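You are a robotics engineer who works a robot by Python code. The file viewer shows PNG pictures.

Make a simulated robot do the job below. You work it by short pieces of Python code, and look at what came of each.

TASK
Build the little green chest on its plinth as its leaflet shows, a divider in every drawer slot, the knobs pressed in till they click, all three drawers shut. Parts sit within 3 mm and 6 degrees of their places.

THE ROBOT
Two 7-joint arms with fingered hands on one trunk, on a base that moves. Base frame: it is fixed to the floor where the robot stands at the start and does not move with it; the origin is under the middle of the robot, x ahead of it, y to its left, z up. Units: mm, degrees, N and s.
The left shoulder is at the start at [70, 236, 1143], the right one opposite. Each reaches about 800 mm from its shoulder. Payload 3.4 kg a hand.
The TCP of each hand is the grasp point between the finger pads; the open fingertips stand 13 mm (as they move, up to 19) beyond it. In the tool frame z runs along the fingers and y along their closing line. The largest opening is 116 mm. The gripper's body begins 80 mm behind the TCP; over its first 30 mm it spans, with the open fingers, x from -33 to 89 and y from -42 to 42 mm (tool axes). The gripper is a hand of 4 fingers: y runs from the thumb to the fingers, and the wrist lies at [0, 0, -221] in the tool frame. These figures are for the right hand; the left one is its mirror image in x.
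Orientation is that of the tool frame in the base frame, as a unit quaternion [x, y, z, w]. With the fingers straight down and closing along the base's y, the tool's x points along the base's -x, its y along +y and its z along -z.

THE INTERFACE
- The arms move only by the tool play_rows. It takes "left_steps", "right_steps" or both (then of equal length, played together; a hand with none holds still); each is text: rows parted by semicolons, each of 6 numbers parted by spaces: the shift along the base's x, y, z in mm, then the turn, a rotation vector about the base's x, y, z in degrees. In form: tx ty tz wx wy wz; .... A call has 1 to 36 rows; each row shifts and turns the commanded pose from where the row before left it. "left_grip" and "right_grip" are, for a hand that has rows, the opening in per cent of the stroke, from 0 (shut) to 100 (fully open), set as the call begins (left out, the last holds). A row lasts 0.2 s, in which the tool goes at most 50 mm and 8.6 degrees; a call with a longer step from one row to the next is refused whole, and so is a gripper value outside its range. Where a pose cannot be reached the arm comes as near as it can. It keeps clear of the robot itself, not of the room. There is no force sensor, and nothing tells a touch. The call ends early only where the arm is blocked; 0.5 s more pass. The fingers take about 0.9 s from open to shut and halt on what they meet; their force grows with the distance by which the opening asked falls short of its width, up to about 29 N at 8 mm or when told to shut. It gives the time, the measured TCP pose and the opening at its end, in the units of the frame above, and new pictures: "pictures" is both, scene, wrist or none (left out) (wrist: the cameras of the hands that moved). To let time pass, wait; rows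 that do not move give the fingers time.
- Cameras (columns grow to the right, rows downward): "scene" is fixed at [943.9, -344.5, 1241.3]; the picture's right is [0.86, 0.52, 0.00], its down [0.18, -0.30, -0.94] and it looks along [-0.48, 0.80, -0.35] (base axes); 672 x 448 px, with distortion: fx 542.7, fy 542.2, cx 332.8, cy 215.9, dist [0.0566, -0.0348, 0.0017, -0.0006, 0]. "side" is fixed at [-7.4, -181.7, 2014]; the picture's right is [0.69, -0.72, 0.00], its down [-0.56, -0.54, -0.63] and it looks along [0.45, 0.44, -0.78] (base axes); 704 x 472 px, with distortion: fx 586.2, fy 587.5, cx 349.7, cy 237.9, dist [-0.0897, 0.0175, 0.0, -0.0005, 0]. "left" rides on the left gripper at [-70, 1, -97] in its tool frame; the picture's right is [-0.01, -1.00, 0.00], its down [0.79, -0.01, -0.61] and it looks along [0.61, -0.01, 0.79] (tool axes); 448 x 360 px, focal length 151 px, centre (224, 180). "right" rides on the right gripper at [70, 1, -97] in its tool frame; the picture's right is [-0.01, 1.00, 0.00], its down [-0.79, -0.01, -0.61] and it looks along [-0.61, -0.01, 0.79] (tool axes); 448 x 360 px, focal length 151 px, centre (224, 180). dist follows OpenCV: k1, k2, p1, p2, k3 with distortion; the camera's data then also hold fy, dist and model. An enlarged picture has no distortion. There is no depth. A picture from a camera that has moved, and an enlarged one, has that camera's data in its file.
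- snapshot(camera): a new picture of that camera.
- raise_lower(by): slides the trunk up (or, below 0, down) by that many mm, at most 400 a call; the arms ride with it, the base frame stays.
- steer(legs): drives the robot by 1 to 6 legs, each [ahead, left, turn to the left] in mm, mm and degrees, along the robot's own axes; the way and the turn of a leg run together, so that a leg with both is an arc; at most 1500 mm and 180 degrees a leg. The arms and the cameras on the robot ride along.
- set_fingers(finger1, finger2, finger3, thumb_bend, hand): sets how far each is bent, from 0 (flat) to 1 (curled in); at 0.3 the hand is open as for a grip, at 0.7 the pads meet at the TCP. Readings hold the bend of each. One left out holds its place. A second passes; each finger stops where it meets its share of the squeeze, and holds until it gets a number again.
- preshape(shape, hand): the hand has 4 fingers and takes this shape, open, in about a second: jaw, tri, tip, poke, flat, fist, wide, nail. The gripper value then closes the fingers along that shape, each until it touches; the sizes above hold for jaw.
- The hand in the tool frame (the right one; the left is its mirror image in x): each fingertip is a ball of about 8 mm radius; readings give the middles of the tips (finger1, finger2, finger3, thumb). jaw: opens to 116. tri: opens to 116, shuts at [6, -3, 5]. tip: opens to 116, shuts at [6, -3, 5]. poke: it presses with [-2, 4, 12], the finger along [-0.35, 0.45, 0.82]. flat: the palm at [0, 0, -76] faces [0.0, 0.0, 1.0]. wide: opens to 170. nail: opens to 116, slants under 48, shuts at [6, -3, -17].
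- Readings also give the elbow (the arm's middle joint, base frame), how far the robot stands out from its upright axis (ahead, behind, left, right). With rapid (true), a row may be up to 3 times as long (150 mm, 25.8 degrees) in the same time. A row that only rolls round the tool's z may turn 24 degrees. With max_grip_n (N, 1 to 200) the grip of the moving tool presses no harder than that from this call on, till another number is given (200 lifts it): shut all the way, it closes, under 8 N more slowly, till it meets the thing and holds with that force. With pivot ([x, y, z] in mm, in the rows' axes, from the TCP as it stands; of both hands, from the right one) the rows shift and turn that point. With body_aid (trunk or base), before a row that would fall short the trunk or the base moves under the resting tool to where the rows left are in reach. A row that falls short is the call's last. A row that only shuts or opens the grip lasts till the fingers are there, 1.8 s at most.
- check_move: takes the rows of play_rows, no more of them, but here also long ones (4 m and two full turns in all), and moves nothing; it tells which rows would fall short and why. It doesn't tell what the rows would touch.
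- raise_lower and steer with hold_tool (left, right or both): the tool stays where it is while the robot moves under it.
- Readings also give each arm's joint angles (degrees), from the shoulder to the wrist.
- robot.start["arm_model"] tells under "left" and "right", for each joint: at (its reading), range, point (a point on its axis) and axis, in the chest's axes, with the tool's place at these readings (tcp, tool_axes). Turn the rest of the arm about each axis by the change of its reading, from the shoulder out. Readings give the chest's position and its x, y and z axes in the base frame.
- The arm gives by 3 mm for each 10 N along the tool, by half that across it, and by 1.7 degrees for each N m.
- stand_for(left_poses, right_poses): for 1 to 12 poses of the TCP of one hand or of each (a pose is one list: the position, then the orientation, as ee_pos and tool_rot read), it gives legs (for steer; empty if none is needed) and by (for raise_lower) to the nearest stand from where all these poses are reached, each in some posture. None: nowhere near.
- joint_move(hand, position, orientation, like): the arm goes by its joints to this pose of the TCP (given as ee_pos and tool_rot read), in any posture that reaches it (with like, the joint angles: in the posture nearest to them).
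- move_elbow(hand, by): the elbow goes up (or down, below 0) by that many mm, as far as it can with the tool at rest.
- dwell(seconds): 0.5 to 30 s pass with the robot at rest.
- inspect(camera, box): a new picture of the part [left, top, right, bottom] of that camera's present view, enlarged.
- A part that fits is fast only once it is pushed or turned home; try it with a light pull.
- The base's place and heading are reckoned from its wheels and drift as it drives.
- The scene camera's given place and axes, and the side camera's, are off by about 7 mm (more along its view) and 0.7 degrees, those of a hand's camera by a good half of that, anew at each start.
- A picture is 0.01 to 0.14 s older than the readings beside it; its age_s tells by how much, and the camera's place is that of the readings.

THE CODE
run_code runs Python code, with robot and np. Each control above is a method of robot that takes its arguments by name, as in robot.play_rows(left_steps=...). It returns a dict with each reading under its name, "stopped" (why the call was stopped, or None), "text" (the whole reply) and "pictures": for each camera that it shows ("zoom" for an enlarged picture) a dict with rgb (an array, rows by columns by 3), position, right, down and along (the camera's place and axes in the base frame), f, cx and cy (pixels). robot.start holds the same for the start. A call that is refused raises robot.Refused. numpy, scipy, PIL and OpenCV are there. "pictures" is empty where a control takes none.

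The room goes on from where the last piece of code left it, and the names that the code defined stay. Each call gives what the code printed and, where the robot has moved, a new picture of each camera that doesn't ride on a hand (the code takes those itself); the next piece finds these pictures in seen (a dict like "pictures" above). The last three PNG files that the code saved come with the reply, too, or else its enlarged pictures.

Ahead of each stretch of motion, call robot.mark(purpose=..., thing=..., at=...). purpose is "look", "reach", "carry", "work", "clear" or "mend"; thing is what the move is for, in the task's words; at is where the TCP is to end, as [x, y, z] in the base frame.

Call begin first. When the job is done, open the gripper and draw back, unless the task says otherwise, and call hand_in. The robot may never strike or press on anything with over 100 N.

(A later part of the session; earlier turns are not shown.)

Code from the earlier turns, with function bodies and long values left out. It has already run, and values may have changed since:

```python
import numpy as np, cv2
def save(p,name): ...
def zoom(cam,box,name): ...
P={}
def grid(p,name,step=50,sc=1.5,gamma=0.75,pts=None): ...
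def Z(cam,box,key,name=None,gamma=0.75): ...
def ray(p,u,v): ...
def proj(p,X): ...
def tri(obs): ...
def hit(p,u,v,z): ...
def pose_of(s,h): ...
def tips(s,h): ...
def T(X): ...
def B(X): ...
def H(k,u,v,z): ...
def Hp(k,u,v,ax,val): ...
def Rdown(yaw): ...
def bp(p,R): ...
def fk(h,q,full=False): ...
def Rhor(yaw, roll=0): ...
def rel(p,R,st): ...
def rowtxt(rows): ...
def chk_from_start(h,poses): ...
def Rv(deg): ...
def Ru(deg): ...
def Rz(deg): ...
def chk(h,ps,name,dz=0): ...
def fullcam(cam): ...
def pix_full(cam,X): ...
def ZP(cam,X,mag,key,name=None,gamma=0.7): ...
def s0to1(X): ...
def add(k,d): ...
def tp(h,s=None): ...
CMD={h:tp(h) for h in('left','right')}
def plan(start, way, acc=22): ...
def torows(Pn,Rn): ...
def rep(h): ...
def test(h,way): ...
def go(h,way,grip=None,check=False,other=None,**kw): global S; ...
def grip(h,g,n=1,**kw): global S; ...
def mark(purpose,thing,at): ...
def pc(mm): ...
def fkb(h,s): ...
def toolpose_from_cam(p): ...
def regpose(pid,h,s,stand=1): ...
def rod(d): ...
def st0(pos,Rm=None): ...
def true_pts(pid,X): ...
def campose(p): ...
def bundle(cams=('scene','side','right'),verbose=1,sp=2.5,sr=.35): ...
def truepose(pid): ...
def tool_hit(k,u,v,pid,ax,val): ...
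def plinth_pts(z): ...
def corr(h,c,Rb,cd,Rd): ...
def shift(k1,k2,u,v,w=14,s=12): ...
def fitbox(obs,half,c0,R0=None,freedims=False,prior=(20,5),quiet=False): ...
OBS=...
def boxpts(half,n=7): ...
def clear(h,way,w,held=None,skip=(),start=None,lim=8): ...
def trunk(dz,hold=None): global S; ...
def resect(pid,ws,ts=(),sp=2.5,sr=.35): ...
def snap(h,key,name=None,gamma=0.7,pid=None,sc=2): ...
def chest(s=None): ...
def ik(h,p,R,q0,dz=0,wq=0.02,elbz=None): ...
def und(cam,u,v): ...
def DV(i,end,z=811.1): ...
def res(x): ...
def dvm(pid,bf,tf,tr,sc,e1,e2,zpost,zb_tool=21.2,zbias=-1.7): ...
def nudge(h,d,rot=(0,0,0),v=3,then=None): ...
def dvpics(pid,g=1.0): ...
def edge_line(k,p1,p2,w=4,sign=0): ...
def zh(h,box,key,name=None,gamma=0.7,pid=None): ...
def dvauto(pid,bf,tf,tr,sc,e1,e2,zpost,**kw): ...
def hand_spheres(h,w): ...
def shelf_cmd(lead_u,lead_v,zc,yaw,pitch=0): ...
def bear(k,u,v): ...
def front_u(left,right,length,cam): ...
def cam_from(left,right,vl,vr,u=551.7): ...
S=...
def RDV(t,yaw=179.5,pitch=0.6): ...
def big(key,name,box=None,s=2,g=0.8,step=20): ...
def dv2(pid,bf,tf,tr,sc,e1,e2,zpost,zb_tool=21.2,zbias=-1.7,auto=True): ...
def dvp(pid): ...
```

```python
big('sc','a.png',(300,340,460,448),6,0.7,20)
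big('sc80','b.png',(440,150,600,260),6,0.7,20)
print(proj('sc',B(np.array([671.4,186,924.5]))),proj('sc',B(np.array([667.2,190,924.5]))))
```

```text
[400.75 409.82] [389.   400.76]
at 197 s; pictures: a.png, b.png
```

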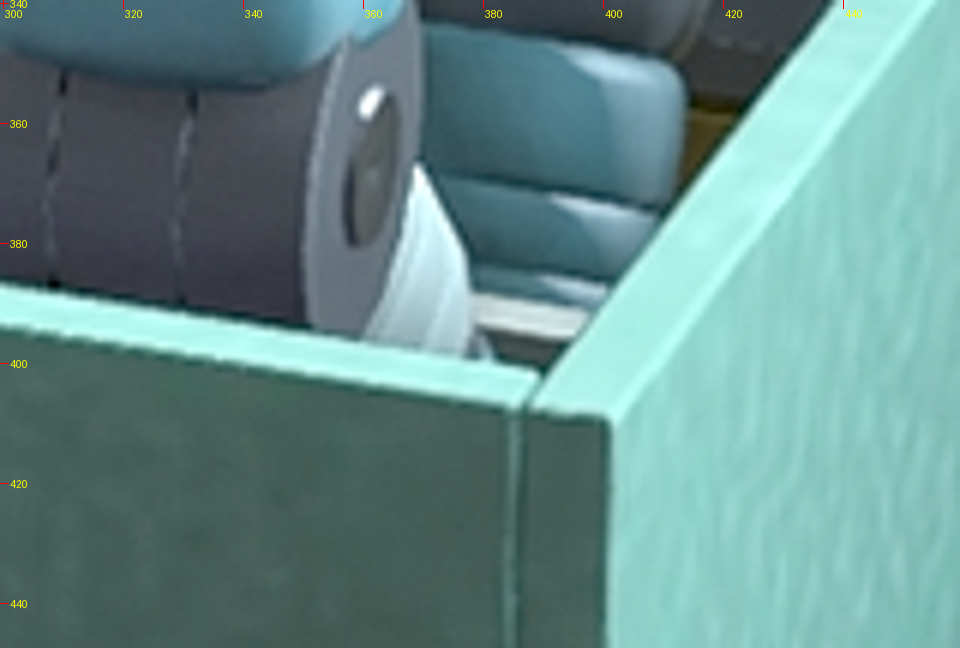

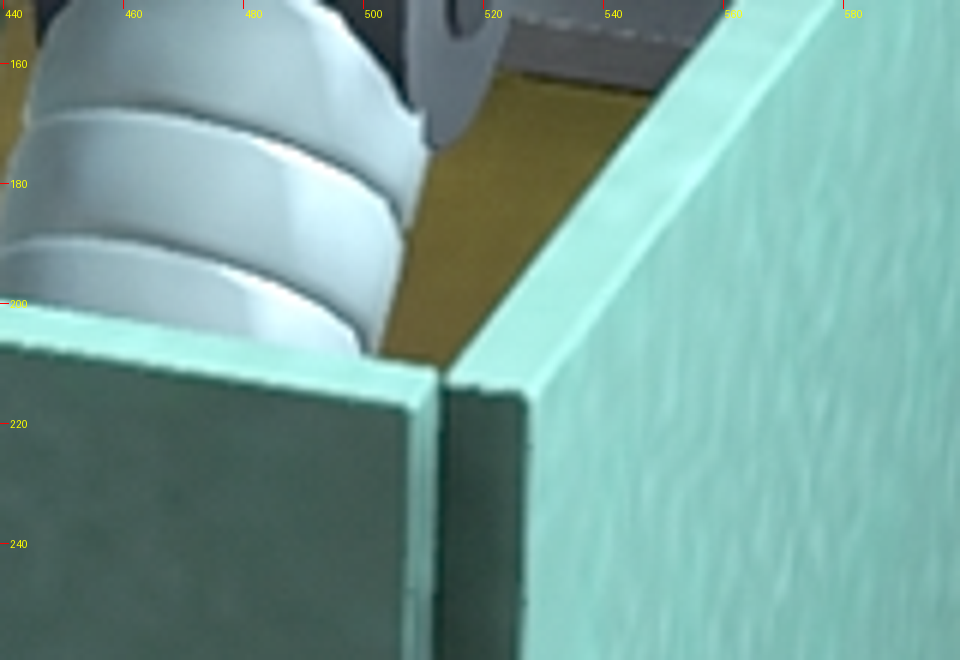

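```python
p,R=CMD['left']
way=[(p+[0,0.3,9],Ru(-3)*R,10,4),((612,240,915),Ru(-3)*R,30,10),((610,246,950),RDV(-6,180),40)]
clear('left',way,8,skip=('mat','yellowIn'))
go('left',way,check=True)
ZP('scene',B(np.array([612,215,900.])),6,'sc81',None); big('sc81','a.png',(440,150,600,260),6,0.7,20)
regpose('L81','left',S); zh('left',[100,40,350,240],'l81_w',None,pid='L81'); big('l81_w','b.png',None,2,0.7,40)
ZP('side',B(np.array([620,270,870.])),6,'sd81','c.png',0.7)
```

```text
5 rows; close: ['hand-sideR -1.4 @0%']
left t 198.9 tcp [609.07 243.57 949.8 ] err [-0.93 -2.43 -0.2 ] rot err [-0.16  0.01 -0.19] w 8.1 q [85.4, 11.6, -87.3, 106.2, 86.3, -86.8, 3.8] elb [ 601.  574. 1156.] chest z 1176.8
at 199 s; pictures: scene, side, a.png, b.png, c.png
```

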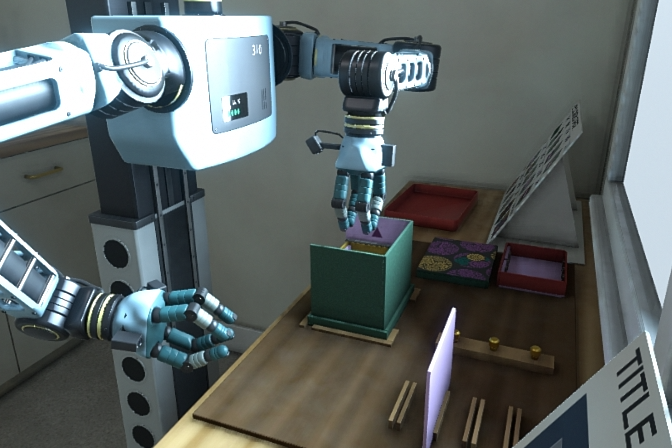

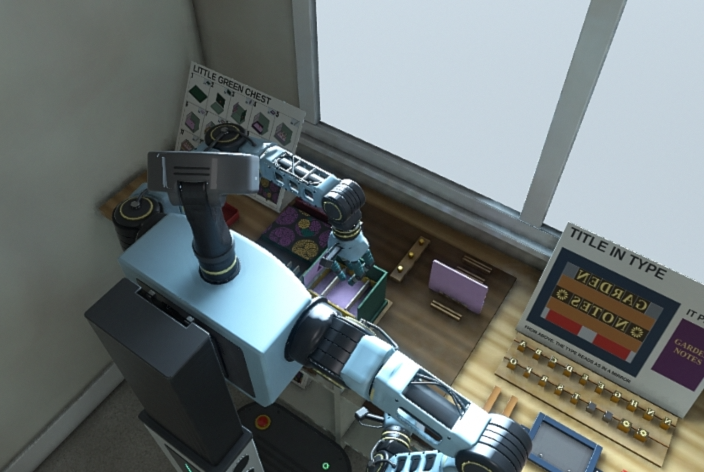

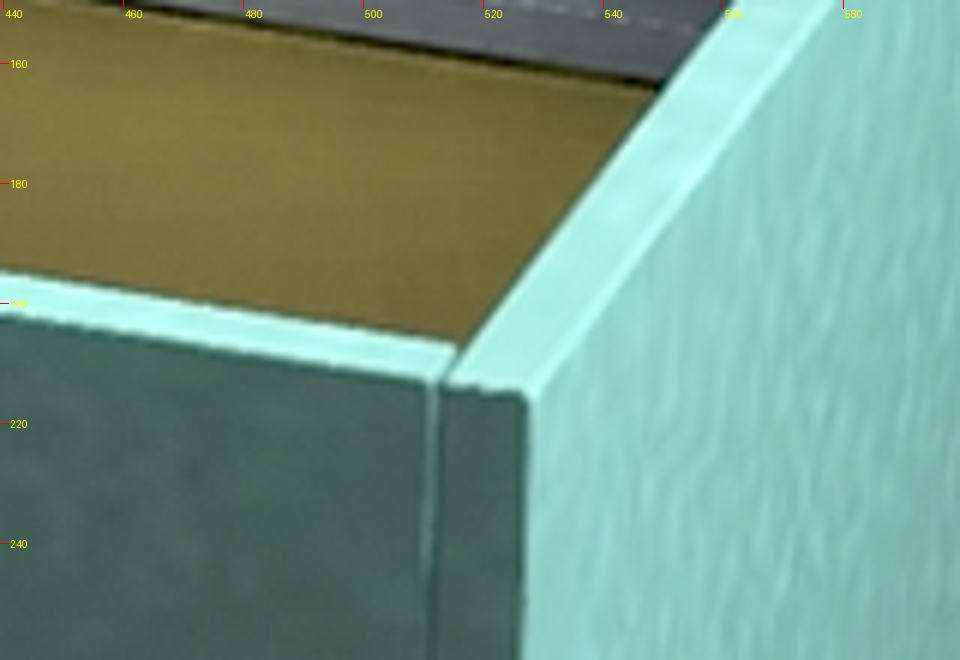

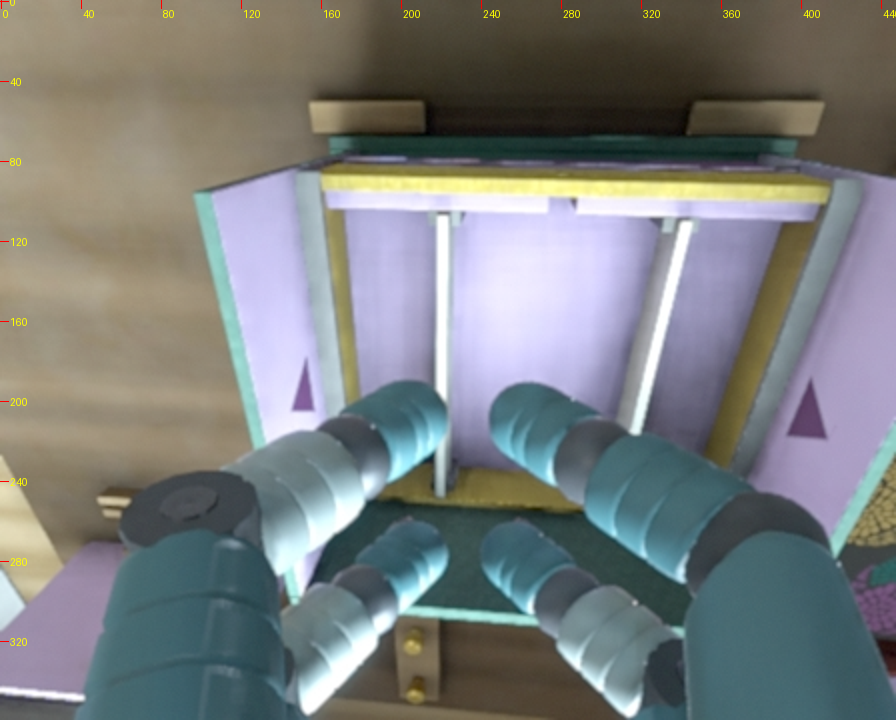

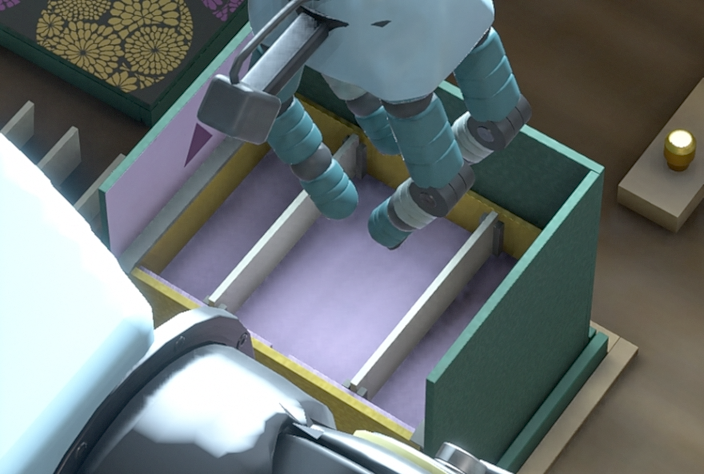

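```python
print(CMD['right'], S['right_joint angles'], S['chest position'])
OBS['yellowIn']=([553,191,841.6],[667,335.5,871.7]); OBS['sideR']=([551.7,186,792],[667.4,190,924.6]); OBS['runR1']=([551.7,190,834.9],[667,197,837.9]); OBS['runR2']=([551.7,190,873.4],[667,197,876.4])
RS24=Ru(24)*Rz(.1)*Rdown(-90); RH24=Rv(-90)*Ru(24)*Rdown(-90)
def shelfway(dz):
    o=np.array([0,0,-dz])
    return [(np.array(p)+o,R,48) for p,R in [((640,40,960),Rv(-30)*RS24),((782.4,47.3,935),RS24),((782.4,47.3,886.5),RS24),((782.4,47.3,935),RS24),((630,42,950),Rv(-30)*RS24),((475,50,915),Rv(-80)*RS24),((434,100,900),RH24),((437,220,892),RH24),((442,256,889.5),RH24),((528,256,885),RH24)]]
for dz in (60,90,120,150):
    print(dz,end=' '); test('right',shelfway(dz))
```

```text
(array([500.,  20., 855.]), Rotation.from_matrix(array([[-0.34,  0.17,  0.93],
                            [ 0.94,  0.  ,  0.34],
                            [ 0.06,  0.98, -0.16]]))) [19.8, 92.2, -117.2, 126.1, -106.2, -76.4, 147.9] [210.1, 345.0, 1176.8]
60 29 rows
right hand would fall short: row 4, 5, 6, 7 (row 4: joint 4 at its end (1 is at the shoulder); short by 12.0 mm and 4.0 degrees; another posture of the arm reaches the last pose; with body_aid the robot looks for a place from which the rows are in reach)
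90 29 rows
right hand would fall short: row 11 (row 11: joint 1, 2 at its end (1 is at the shoulder); short by 10.0 mm and 1.0 degrees; another posture of the arm reaches the last pose; with body_aid the robot looks for a place from which the rows are in reach)
120 29 rows
right hand would fall short: row 11 (row 11: joint 1, 2 at its end (1 is at the shoulder); short by 26.0 mm and 3.0 degrees; another posture of the arm reaches the last pose; with body_aid the robot looks for a place from which the rows are in reach)
150 29 rows
every row is in reach
at 199 s; pictures: scene, side
```

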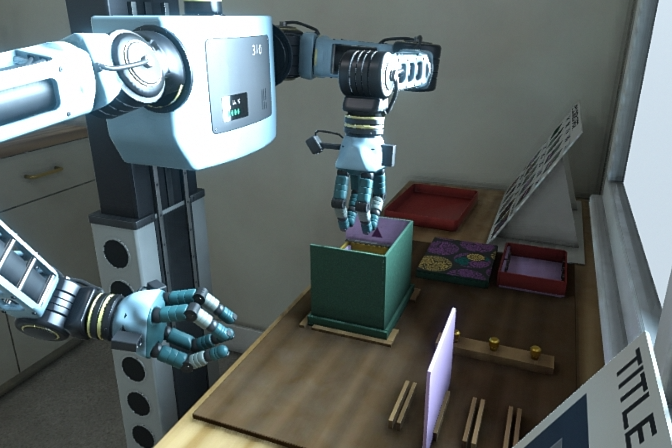

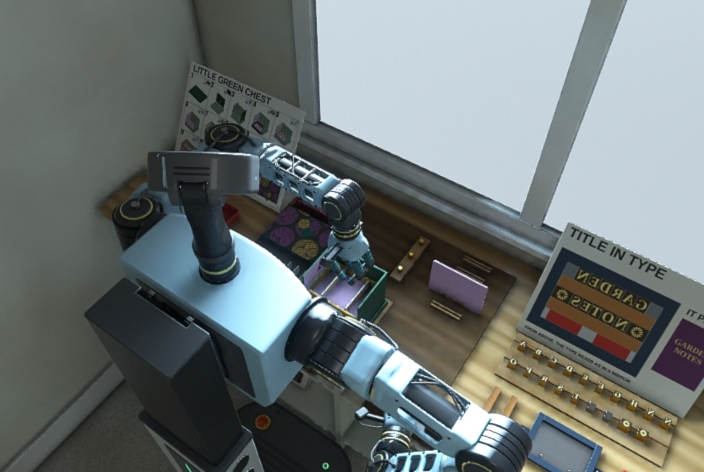

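```python
print(S['text'][:2500])
for dz in (135,165,180):
    print(dz,end=' '); test('right',shelfway(dz))
```

```text
time: 198.9
left_ee_pos: [561.7, 338.8, 949.8]
left_tool_rot: [0.995, 0.079, -0.001, 0.054]
left_width: 8.1
left_shape: wide
left_bend: [0.67, 0.67, 0.67, 0.67]
left_fingertips: [[-18.6, 12.1, 4.6], [18.8, 11.1, 4.1], [18.8, -11.5, 3.7], [-18.8, -12.2, 5.2]]
left_joint angles: [85.4, 11.6, -87.3, 106.2, 86.3, -86.8, 3.8]
left_elbow: [500.2, 663.1, 1156.1]
right_ee_pos: [490.6, 101.7, 855.7]
right_tool_rot: [0.4, 0.65, 0.568, 0.309]
right_width: 9.8
right_shape: wide
right_bend: [0.67, 0.66, 0.66, 0.66]
right_fingertips: [[19.4, 12.8, 4.7], [-19.2, 13.0, 5.0], [-19.3, -12.5, 5.4], [19.1, -12.9, 5.3]]
right_joint angles: [19.8, 92.2, -117.2, 126.1, -106.2, -76.4, 147.9]
right_elbow: [358.4, -147.0, 1157.8]
left joints allow a turn about the tool's z of: [170.0, -170.0]
trunk travel left (down, up): [-684.0, 256.0]
robot x, y, heading: [209.4, 342.4, 9.8]
stands out: [414.0, 263.0, 312.0, 576.0]
chest position: [210.1, 345.0, 1176.8]
chest axes: [[0.9858, 0.1681, -0.0015], [-0.1681, 0.9858, 0.0014], [0.0017, -0.0011, 1.0]]
135 29 rows
right hand would fall short: row 11 (row 11: joint 1, 2 at its end (1 is at the shoulder); short by 36.0 mm and 5.0 degrees; another posture of the arm reaches the last pose; with body_aid the robot looks for a place from which the rows are in reach)
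165 29 rows
every row is in reach
180 29 rows
every row is in reach
at 199 s; pictures: scene, side
```

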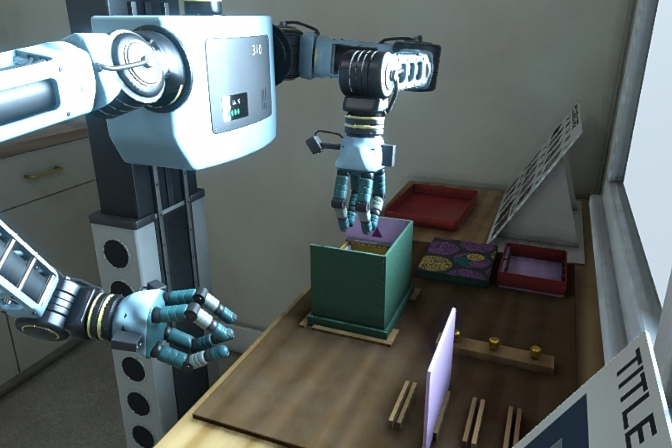

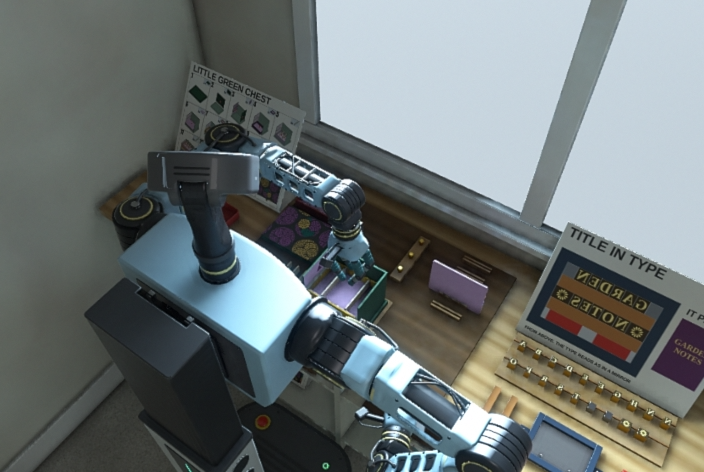

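```python
mark('reach','shelf',(782.4,47.3,886.5))
trunk(160)
wayR=[((640,40,975),Rv(-30)*RS24,48,60),((778,47.3,950),RS24,48,25),((782.4,47.3,918),RS24,25)]
test('right',wayR); clear('right',wayR,10)
test('right',wayR+[(p,R,v) for p,R,v in shelfway(0)[2:]])
wayL=[((700,430,1110),Rdown(235),48)]
test('left',wayL); clear('left',wayL,8)
```

```text
left t 201.4 tcp [ 609.46  243.51 1109.4 ] err [-0.54 -2.49 -0.6 ] rot err [-0.05 -0.   -0.19] w 8.1 q [86.0, 11.5, -87.8, 106.1, 86.8, -86.3, 3.8] elb [ 604.  575. 1318.] chest z 1335.9 
right t 201.4 tcp [ 500.79   19.22 1016.3 ] err [ 0.79 -0.78  1.3 ] rot err [-0.23  0.03  0.37] w 9.8 q [17.9, 92.2, -115.3, 126.0, -106.2, -76.4, 147.9] elb [ 329. -200. 1316.] chest z 1335.9 
12 rows
every row is in reach
12 rows; close: ['hand-shelf2 3.7 @100%']
30 rows
every row is in reach
9 rows
every row is in reach
9 rows; close: []
at 201 s; pictures: scene, side
```

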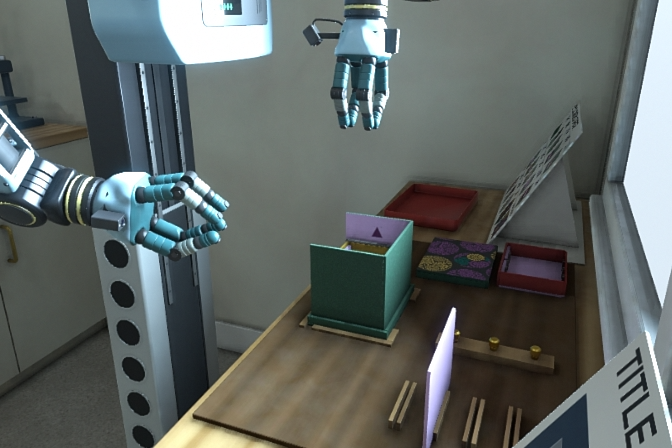

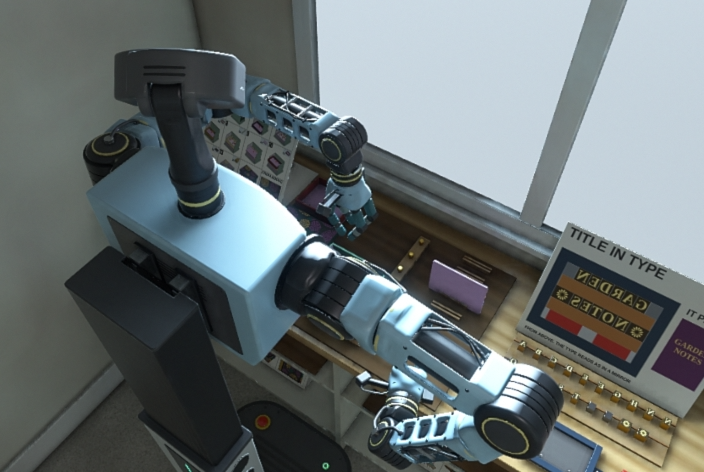

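```python
wayR=[((640,40,980),Rv(-30)*RS24,48,60),((778,47.3,955),RS24,48,25),((782.4,47.3,923),RS24,25)]
go('right',wayR,check=True)
regpose('R82','right',S); zh('right',[130,70,320,250],'r82_a',None,pid='R82'); big('r82_a','a.png',None,2)
ZP('scene',B(np.array([782,47,905.])),5,'s82_a',None); big('s82_a','b.png',None,2,0.7,50)
```

```text
right t 205.7 tcp [782.29  47.1  923.4 ] err [-0.11 -0.2   0.4 ] rot err [-0.15  0.26  0.19] w 9.8 q [35.0, 39.0, -36.0, 69.6, 72.8, -81.3, 9.5] elb [ 485.  -83. 1170.] chest z 1337.3
at 206 s; pictures: scene, side, a.png, b.png
```

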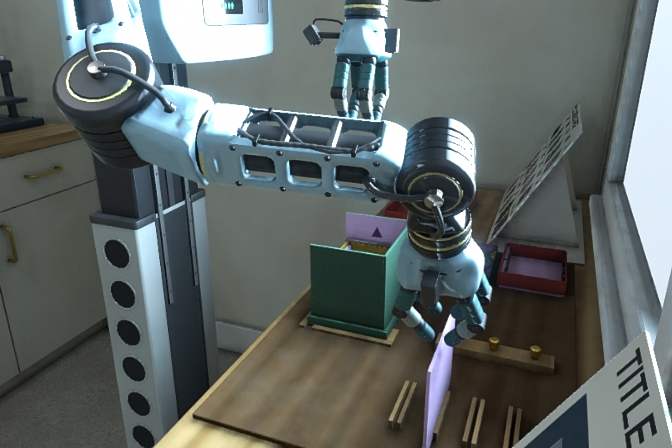

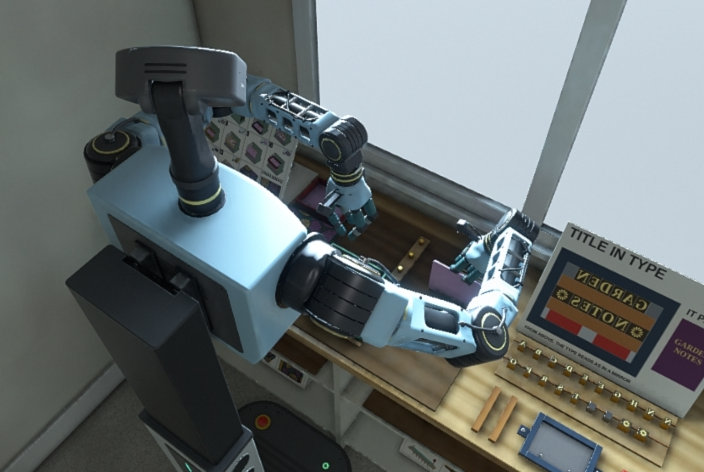

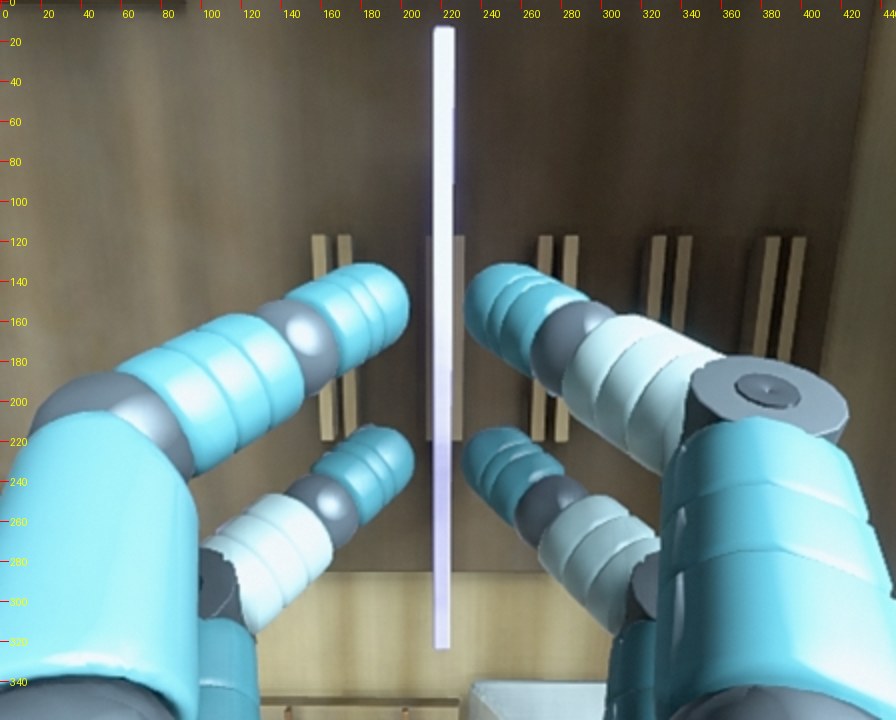

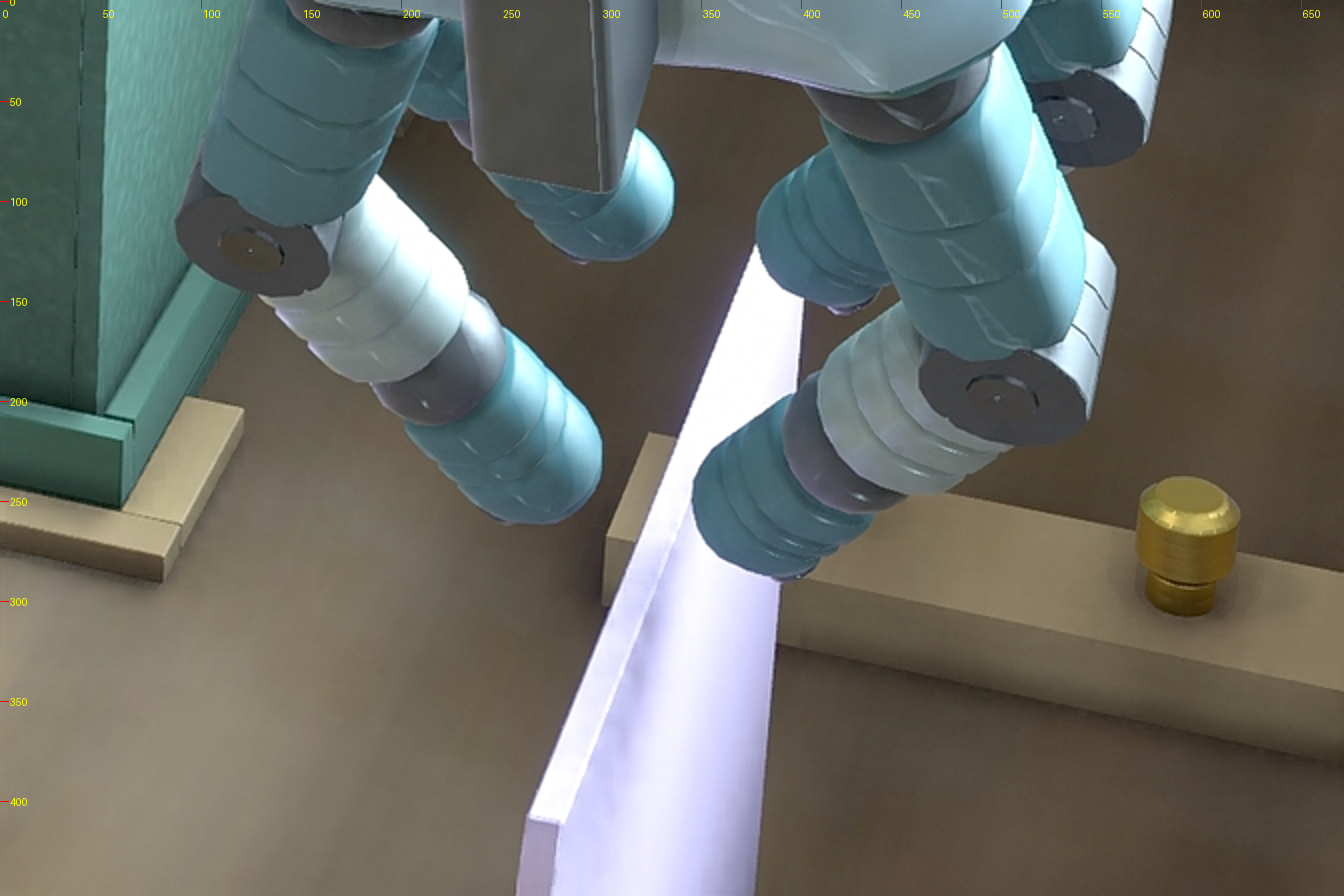

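```python
go('right',[((783.3,47.3,915),RS24,10,3),((783.3,47.3,886.5),RS24,16)])
S=robot.set_fingers(finger1=.71,finger2=.71,finger3=.71,thumb_bend=.71,hand='right'); rep('right'); print(S['right_fingertips'],S['right_bend'])
regpose('R83','right',S); zh('right',[130,50,320,280],'r83_a',None,pid='R83'); big('r83_a','a.png',None,2)
ZP('scene',B(np.array([782,47,880.])),4,'s83_a',None); big('s83_a','b.png',None,2,0.7,50)
```

```text
right t 206.7 tcp [783.81  47.05 888.2 ] err [ 0.51 -0.25  1.7 ] rot err [0.18 0.21 0.27] w 9.8 q [34.8, 35.7, -37.0, 62.3, 71.6, -77.7, 4.9] elb [ 486.  -71. 1160.] chest z 1337.3 
right t 207.7 tcp [783.87  46.84 888.3 ] err [ 0.57 -0.46  1.8 ] rot err [-0.06  0.15  0.26] w 0.0 q [34.8, 35.7, -37.0, 62.4, 71.6, -77.6, 5.0] elb [ 484.  -70. 1160.] chest z 1337.3 
[[18.6, 8.3, 4.5], [-19.4, 7.8, 4.7], [-19.2, -9.1, 3.6], [18.9, -6.1, 3.5]] [0.7, 0.7, 0.7, 0.71]
at 208 s; pictures: scene, side, a.png, b.png
```

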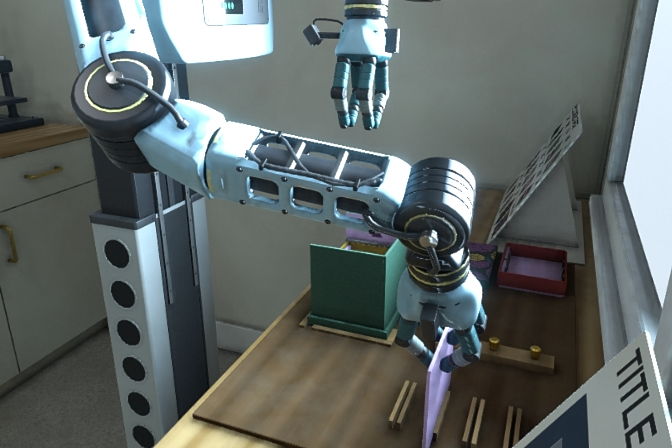

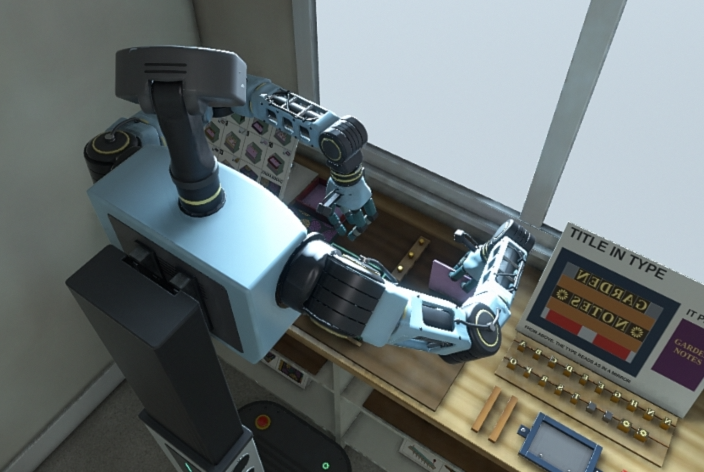

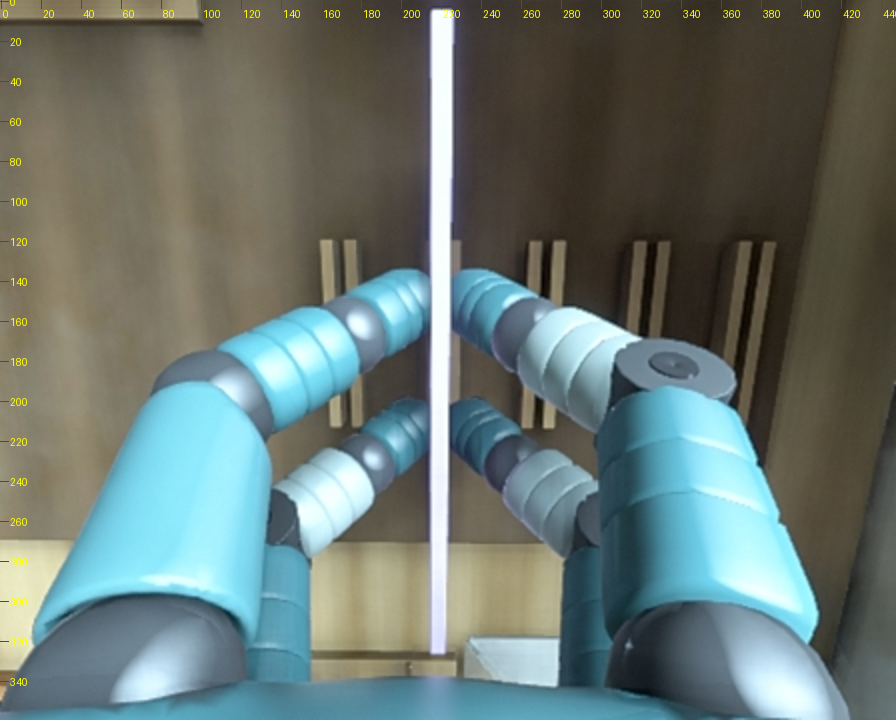

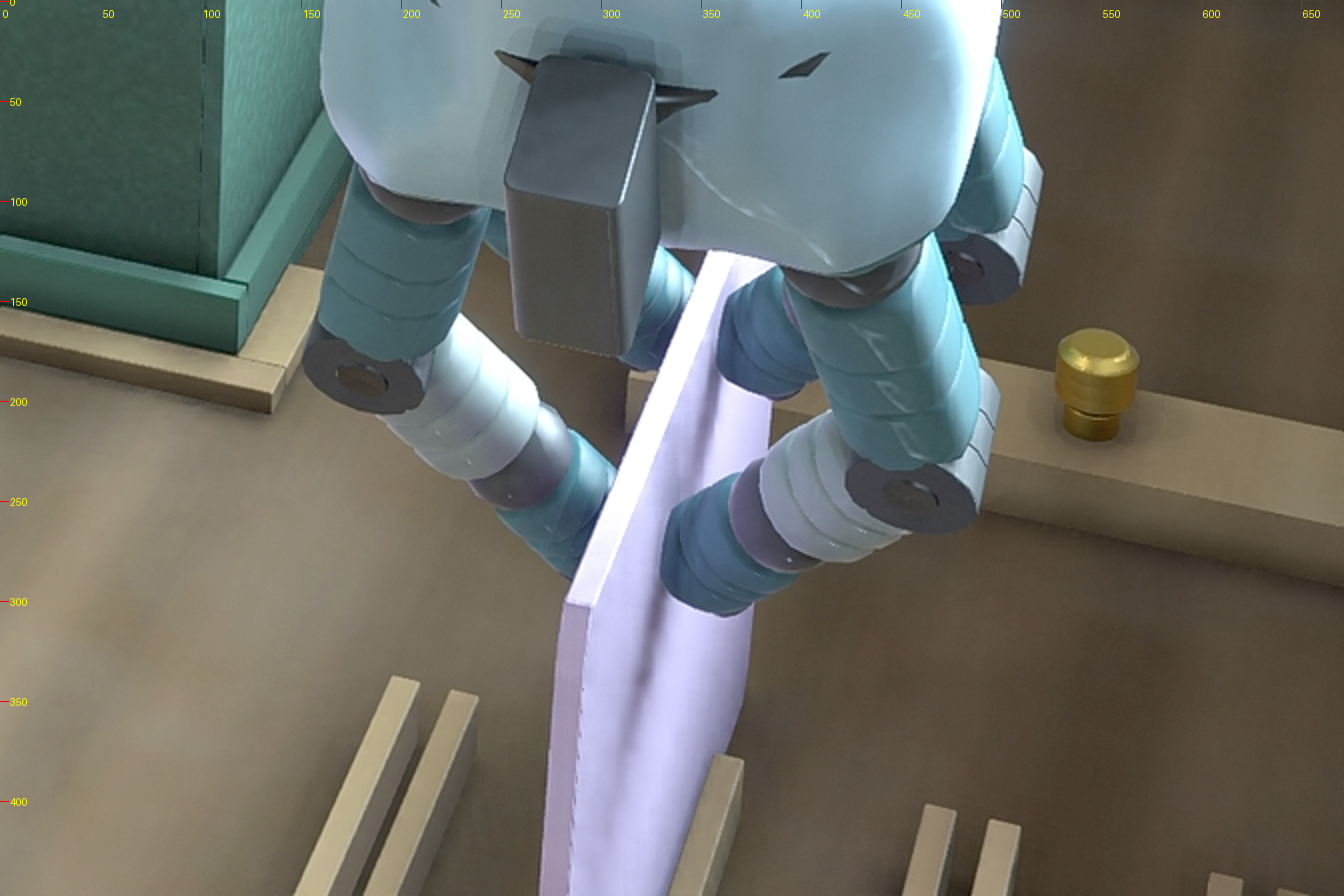

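```python
OBS.pop('shelf2',None)
heldS=(np.array([782.6,49.2,842.5]),Rv(90),(56.7,73,1.9))
RH24p=Rv(-3)*RH24
wayS=[((783.3,47.3,930),RS24,22,12),((630,42,955),Rv(-30)*RS24,48,60),((475,50,915),Rv(-80)*RS24,48,45),((434,110,897),RH24p,48,35),((436,220,889),RH24p,40,20),((440,260.5,884.5),RH24p,25)]
clear('right',wayS,1,held=heldS,lim=14); test('right',wayS)
test('right',wayS+[((460,260.5,882),RH24p,20),((528,260.5,880),RH24p,30)])
```

```text
19 rows; close: ['held-mat -0.7 @0%', 'held-table 5.8 @0%', 'held-sideL 11.2 @100%', 'held-sideR 10.8 @73%']
19 rows
every row is in reach
22 rows
every row is in reach
at 208 s; pictures: scene, side
```

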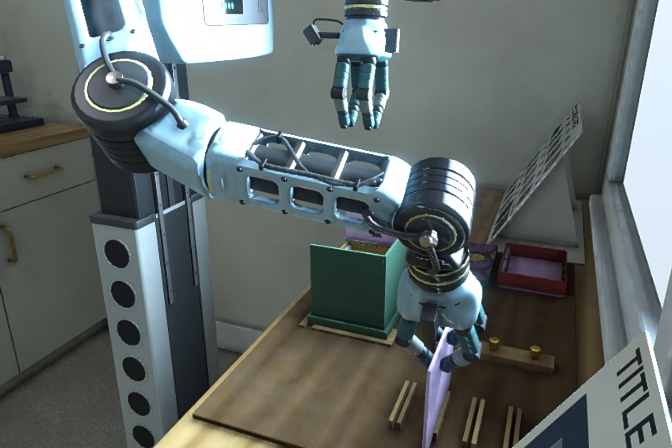

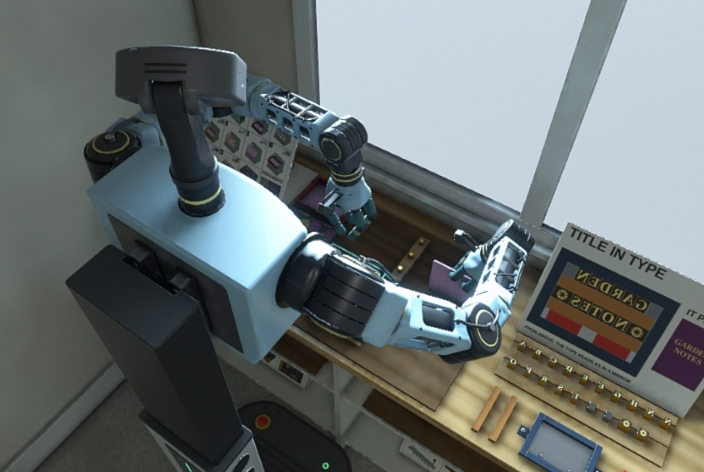

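```python
wayS=[((783.3,47.3,930),RS24,22,12),((630,42,955),Rv(-30)*RS24,48,60),((470,42,915),Rv(-80)*RS24,48,40),((434,85,899),RH24p,32,25),((435,215,889),RH24p,36,20),((440,260.5,884.5),RH24p,22)]
clear('right',wayS,1,held=heldS,lim=14)
mark('carry','shelf',(528,260.5,880))
go('right',wayS,check=True)
regpose('R84','right',S); regpose('L84','left',S)
ZP('scene',B(np.array([520,262,885.])),4,'s84_a',None); big('s84_a','a.png',None,2,0.7,50)
zh('right',[100,30,350,230],'r84_a',None,pid='R84'); big('r84_a','b.png',None,2)
zh('left',[170,20,300,124],'l84_a',None,pid='L84'); big('l84_a','c.png',None,2)
```

```text
21 rows; close: ['held-mat -0.7 @0%', 'held-table 5.8 @0%', 'held-sideL 11.2 @100%', 'held-sideR 11.0 @100%']
right t 212.9 tcp [440.08 262.94 886.5 ] err [0.08 2.44 2.  ] rot err [-0.09  0.1   0.19] w 1.2 q [-13.1, 30.0, -88.1, 79.6, -117.7, -80.1, 129.8] elb [ 281.  -37. 1090.] chest z 1337.1
at 213 s; pictures: scene, side, a.png, b.png, c.png
```

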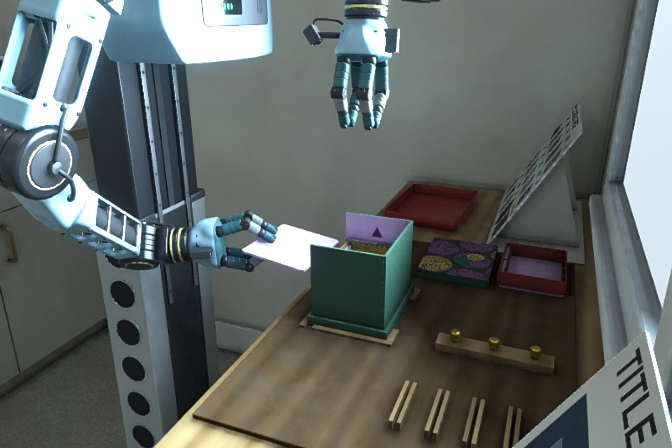

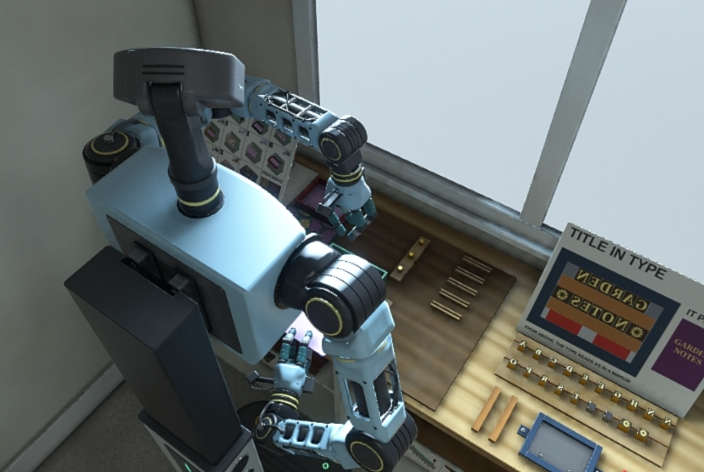

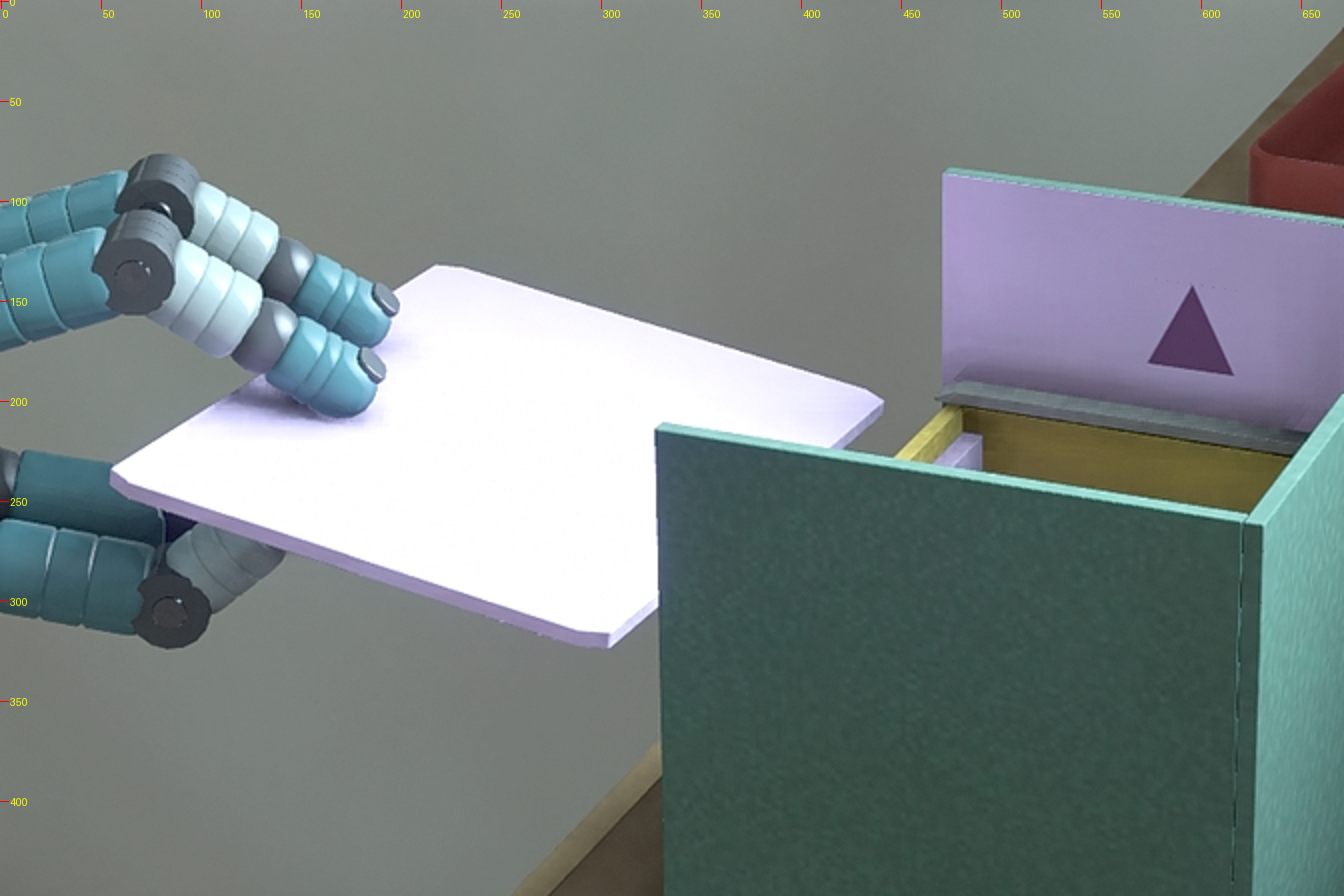

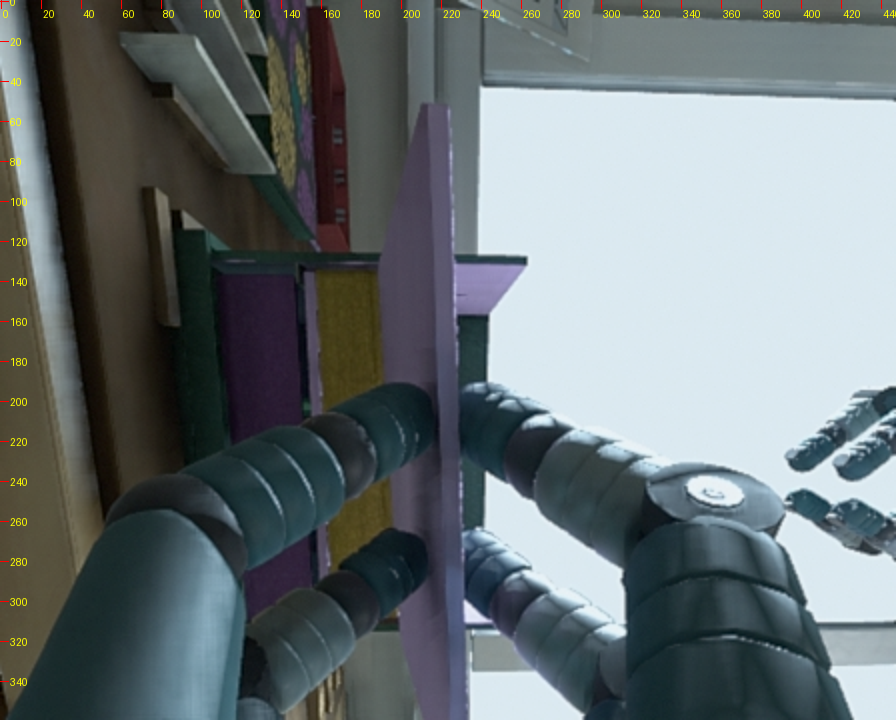

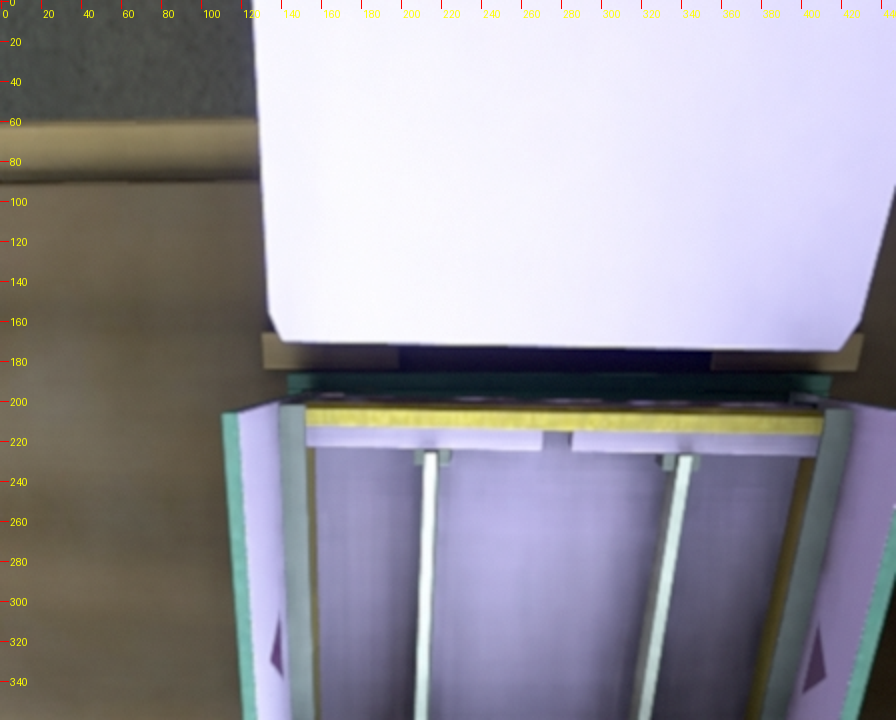

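```python
zh('left',[185,0,325,112],'l84_b',None,pid='L84'); big('l84_b','a.png',None,3)
big('s84_a','b.png',(30,110,480,340),3,0.9,20)
big('r84_a','c.png',(140,30,300,360),3,0.6,20)
```

```text
at 213 s; pictures: a.png, b.png, c.png
```

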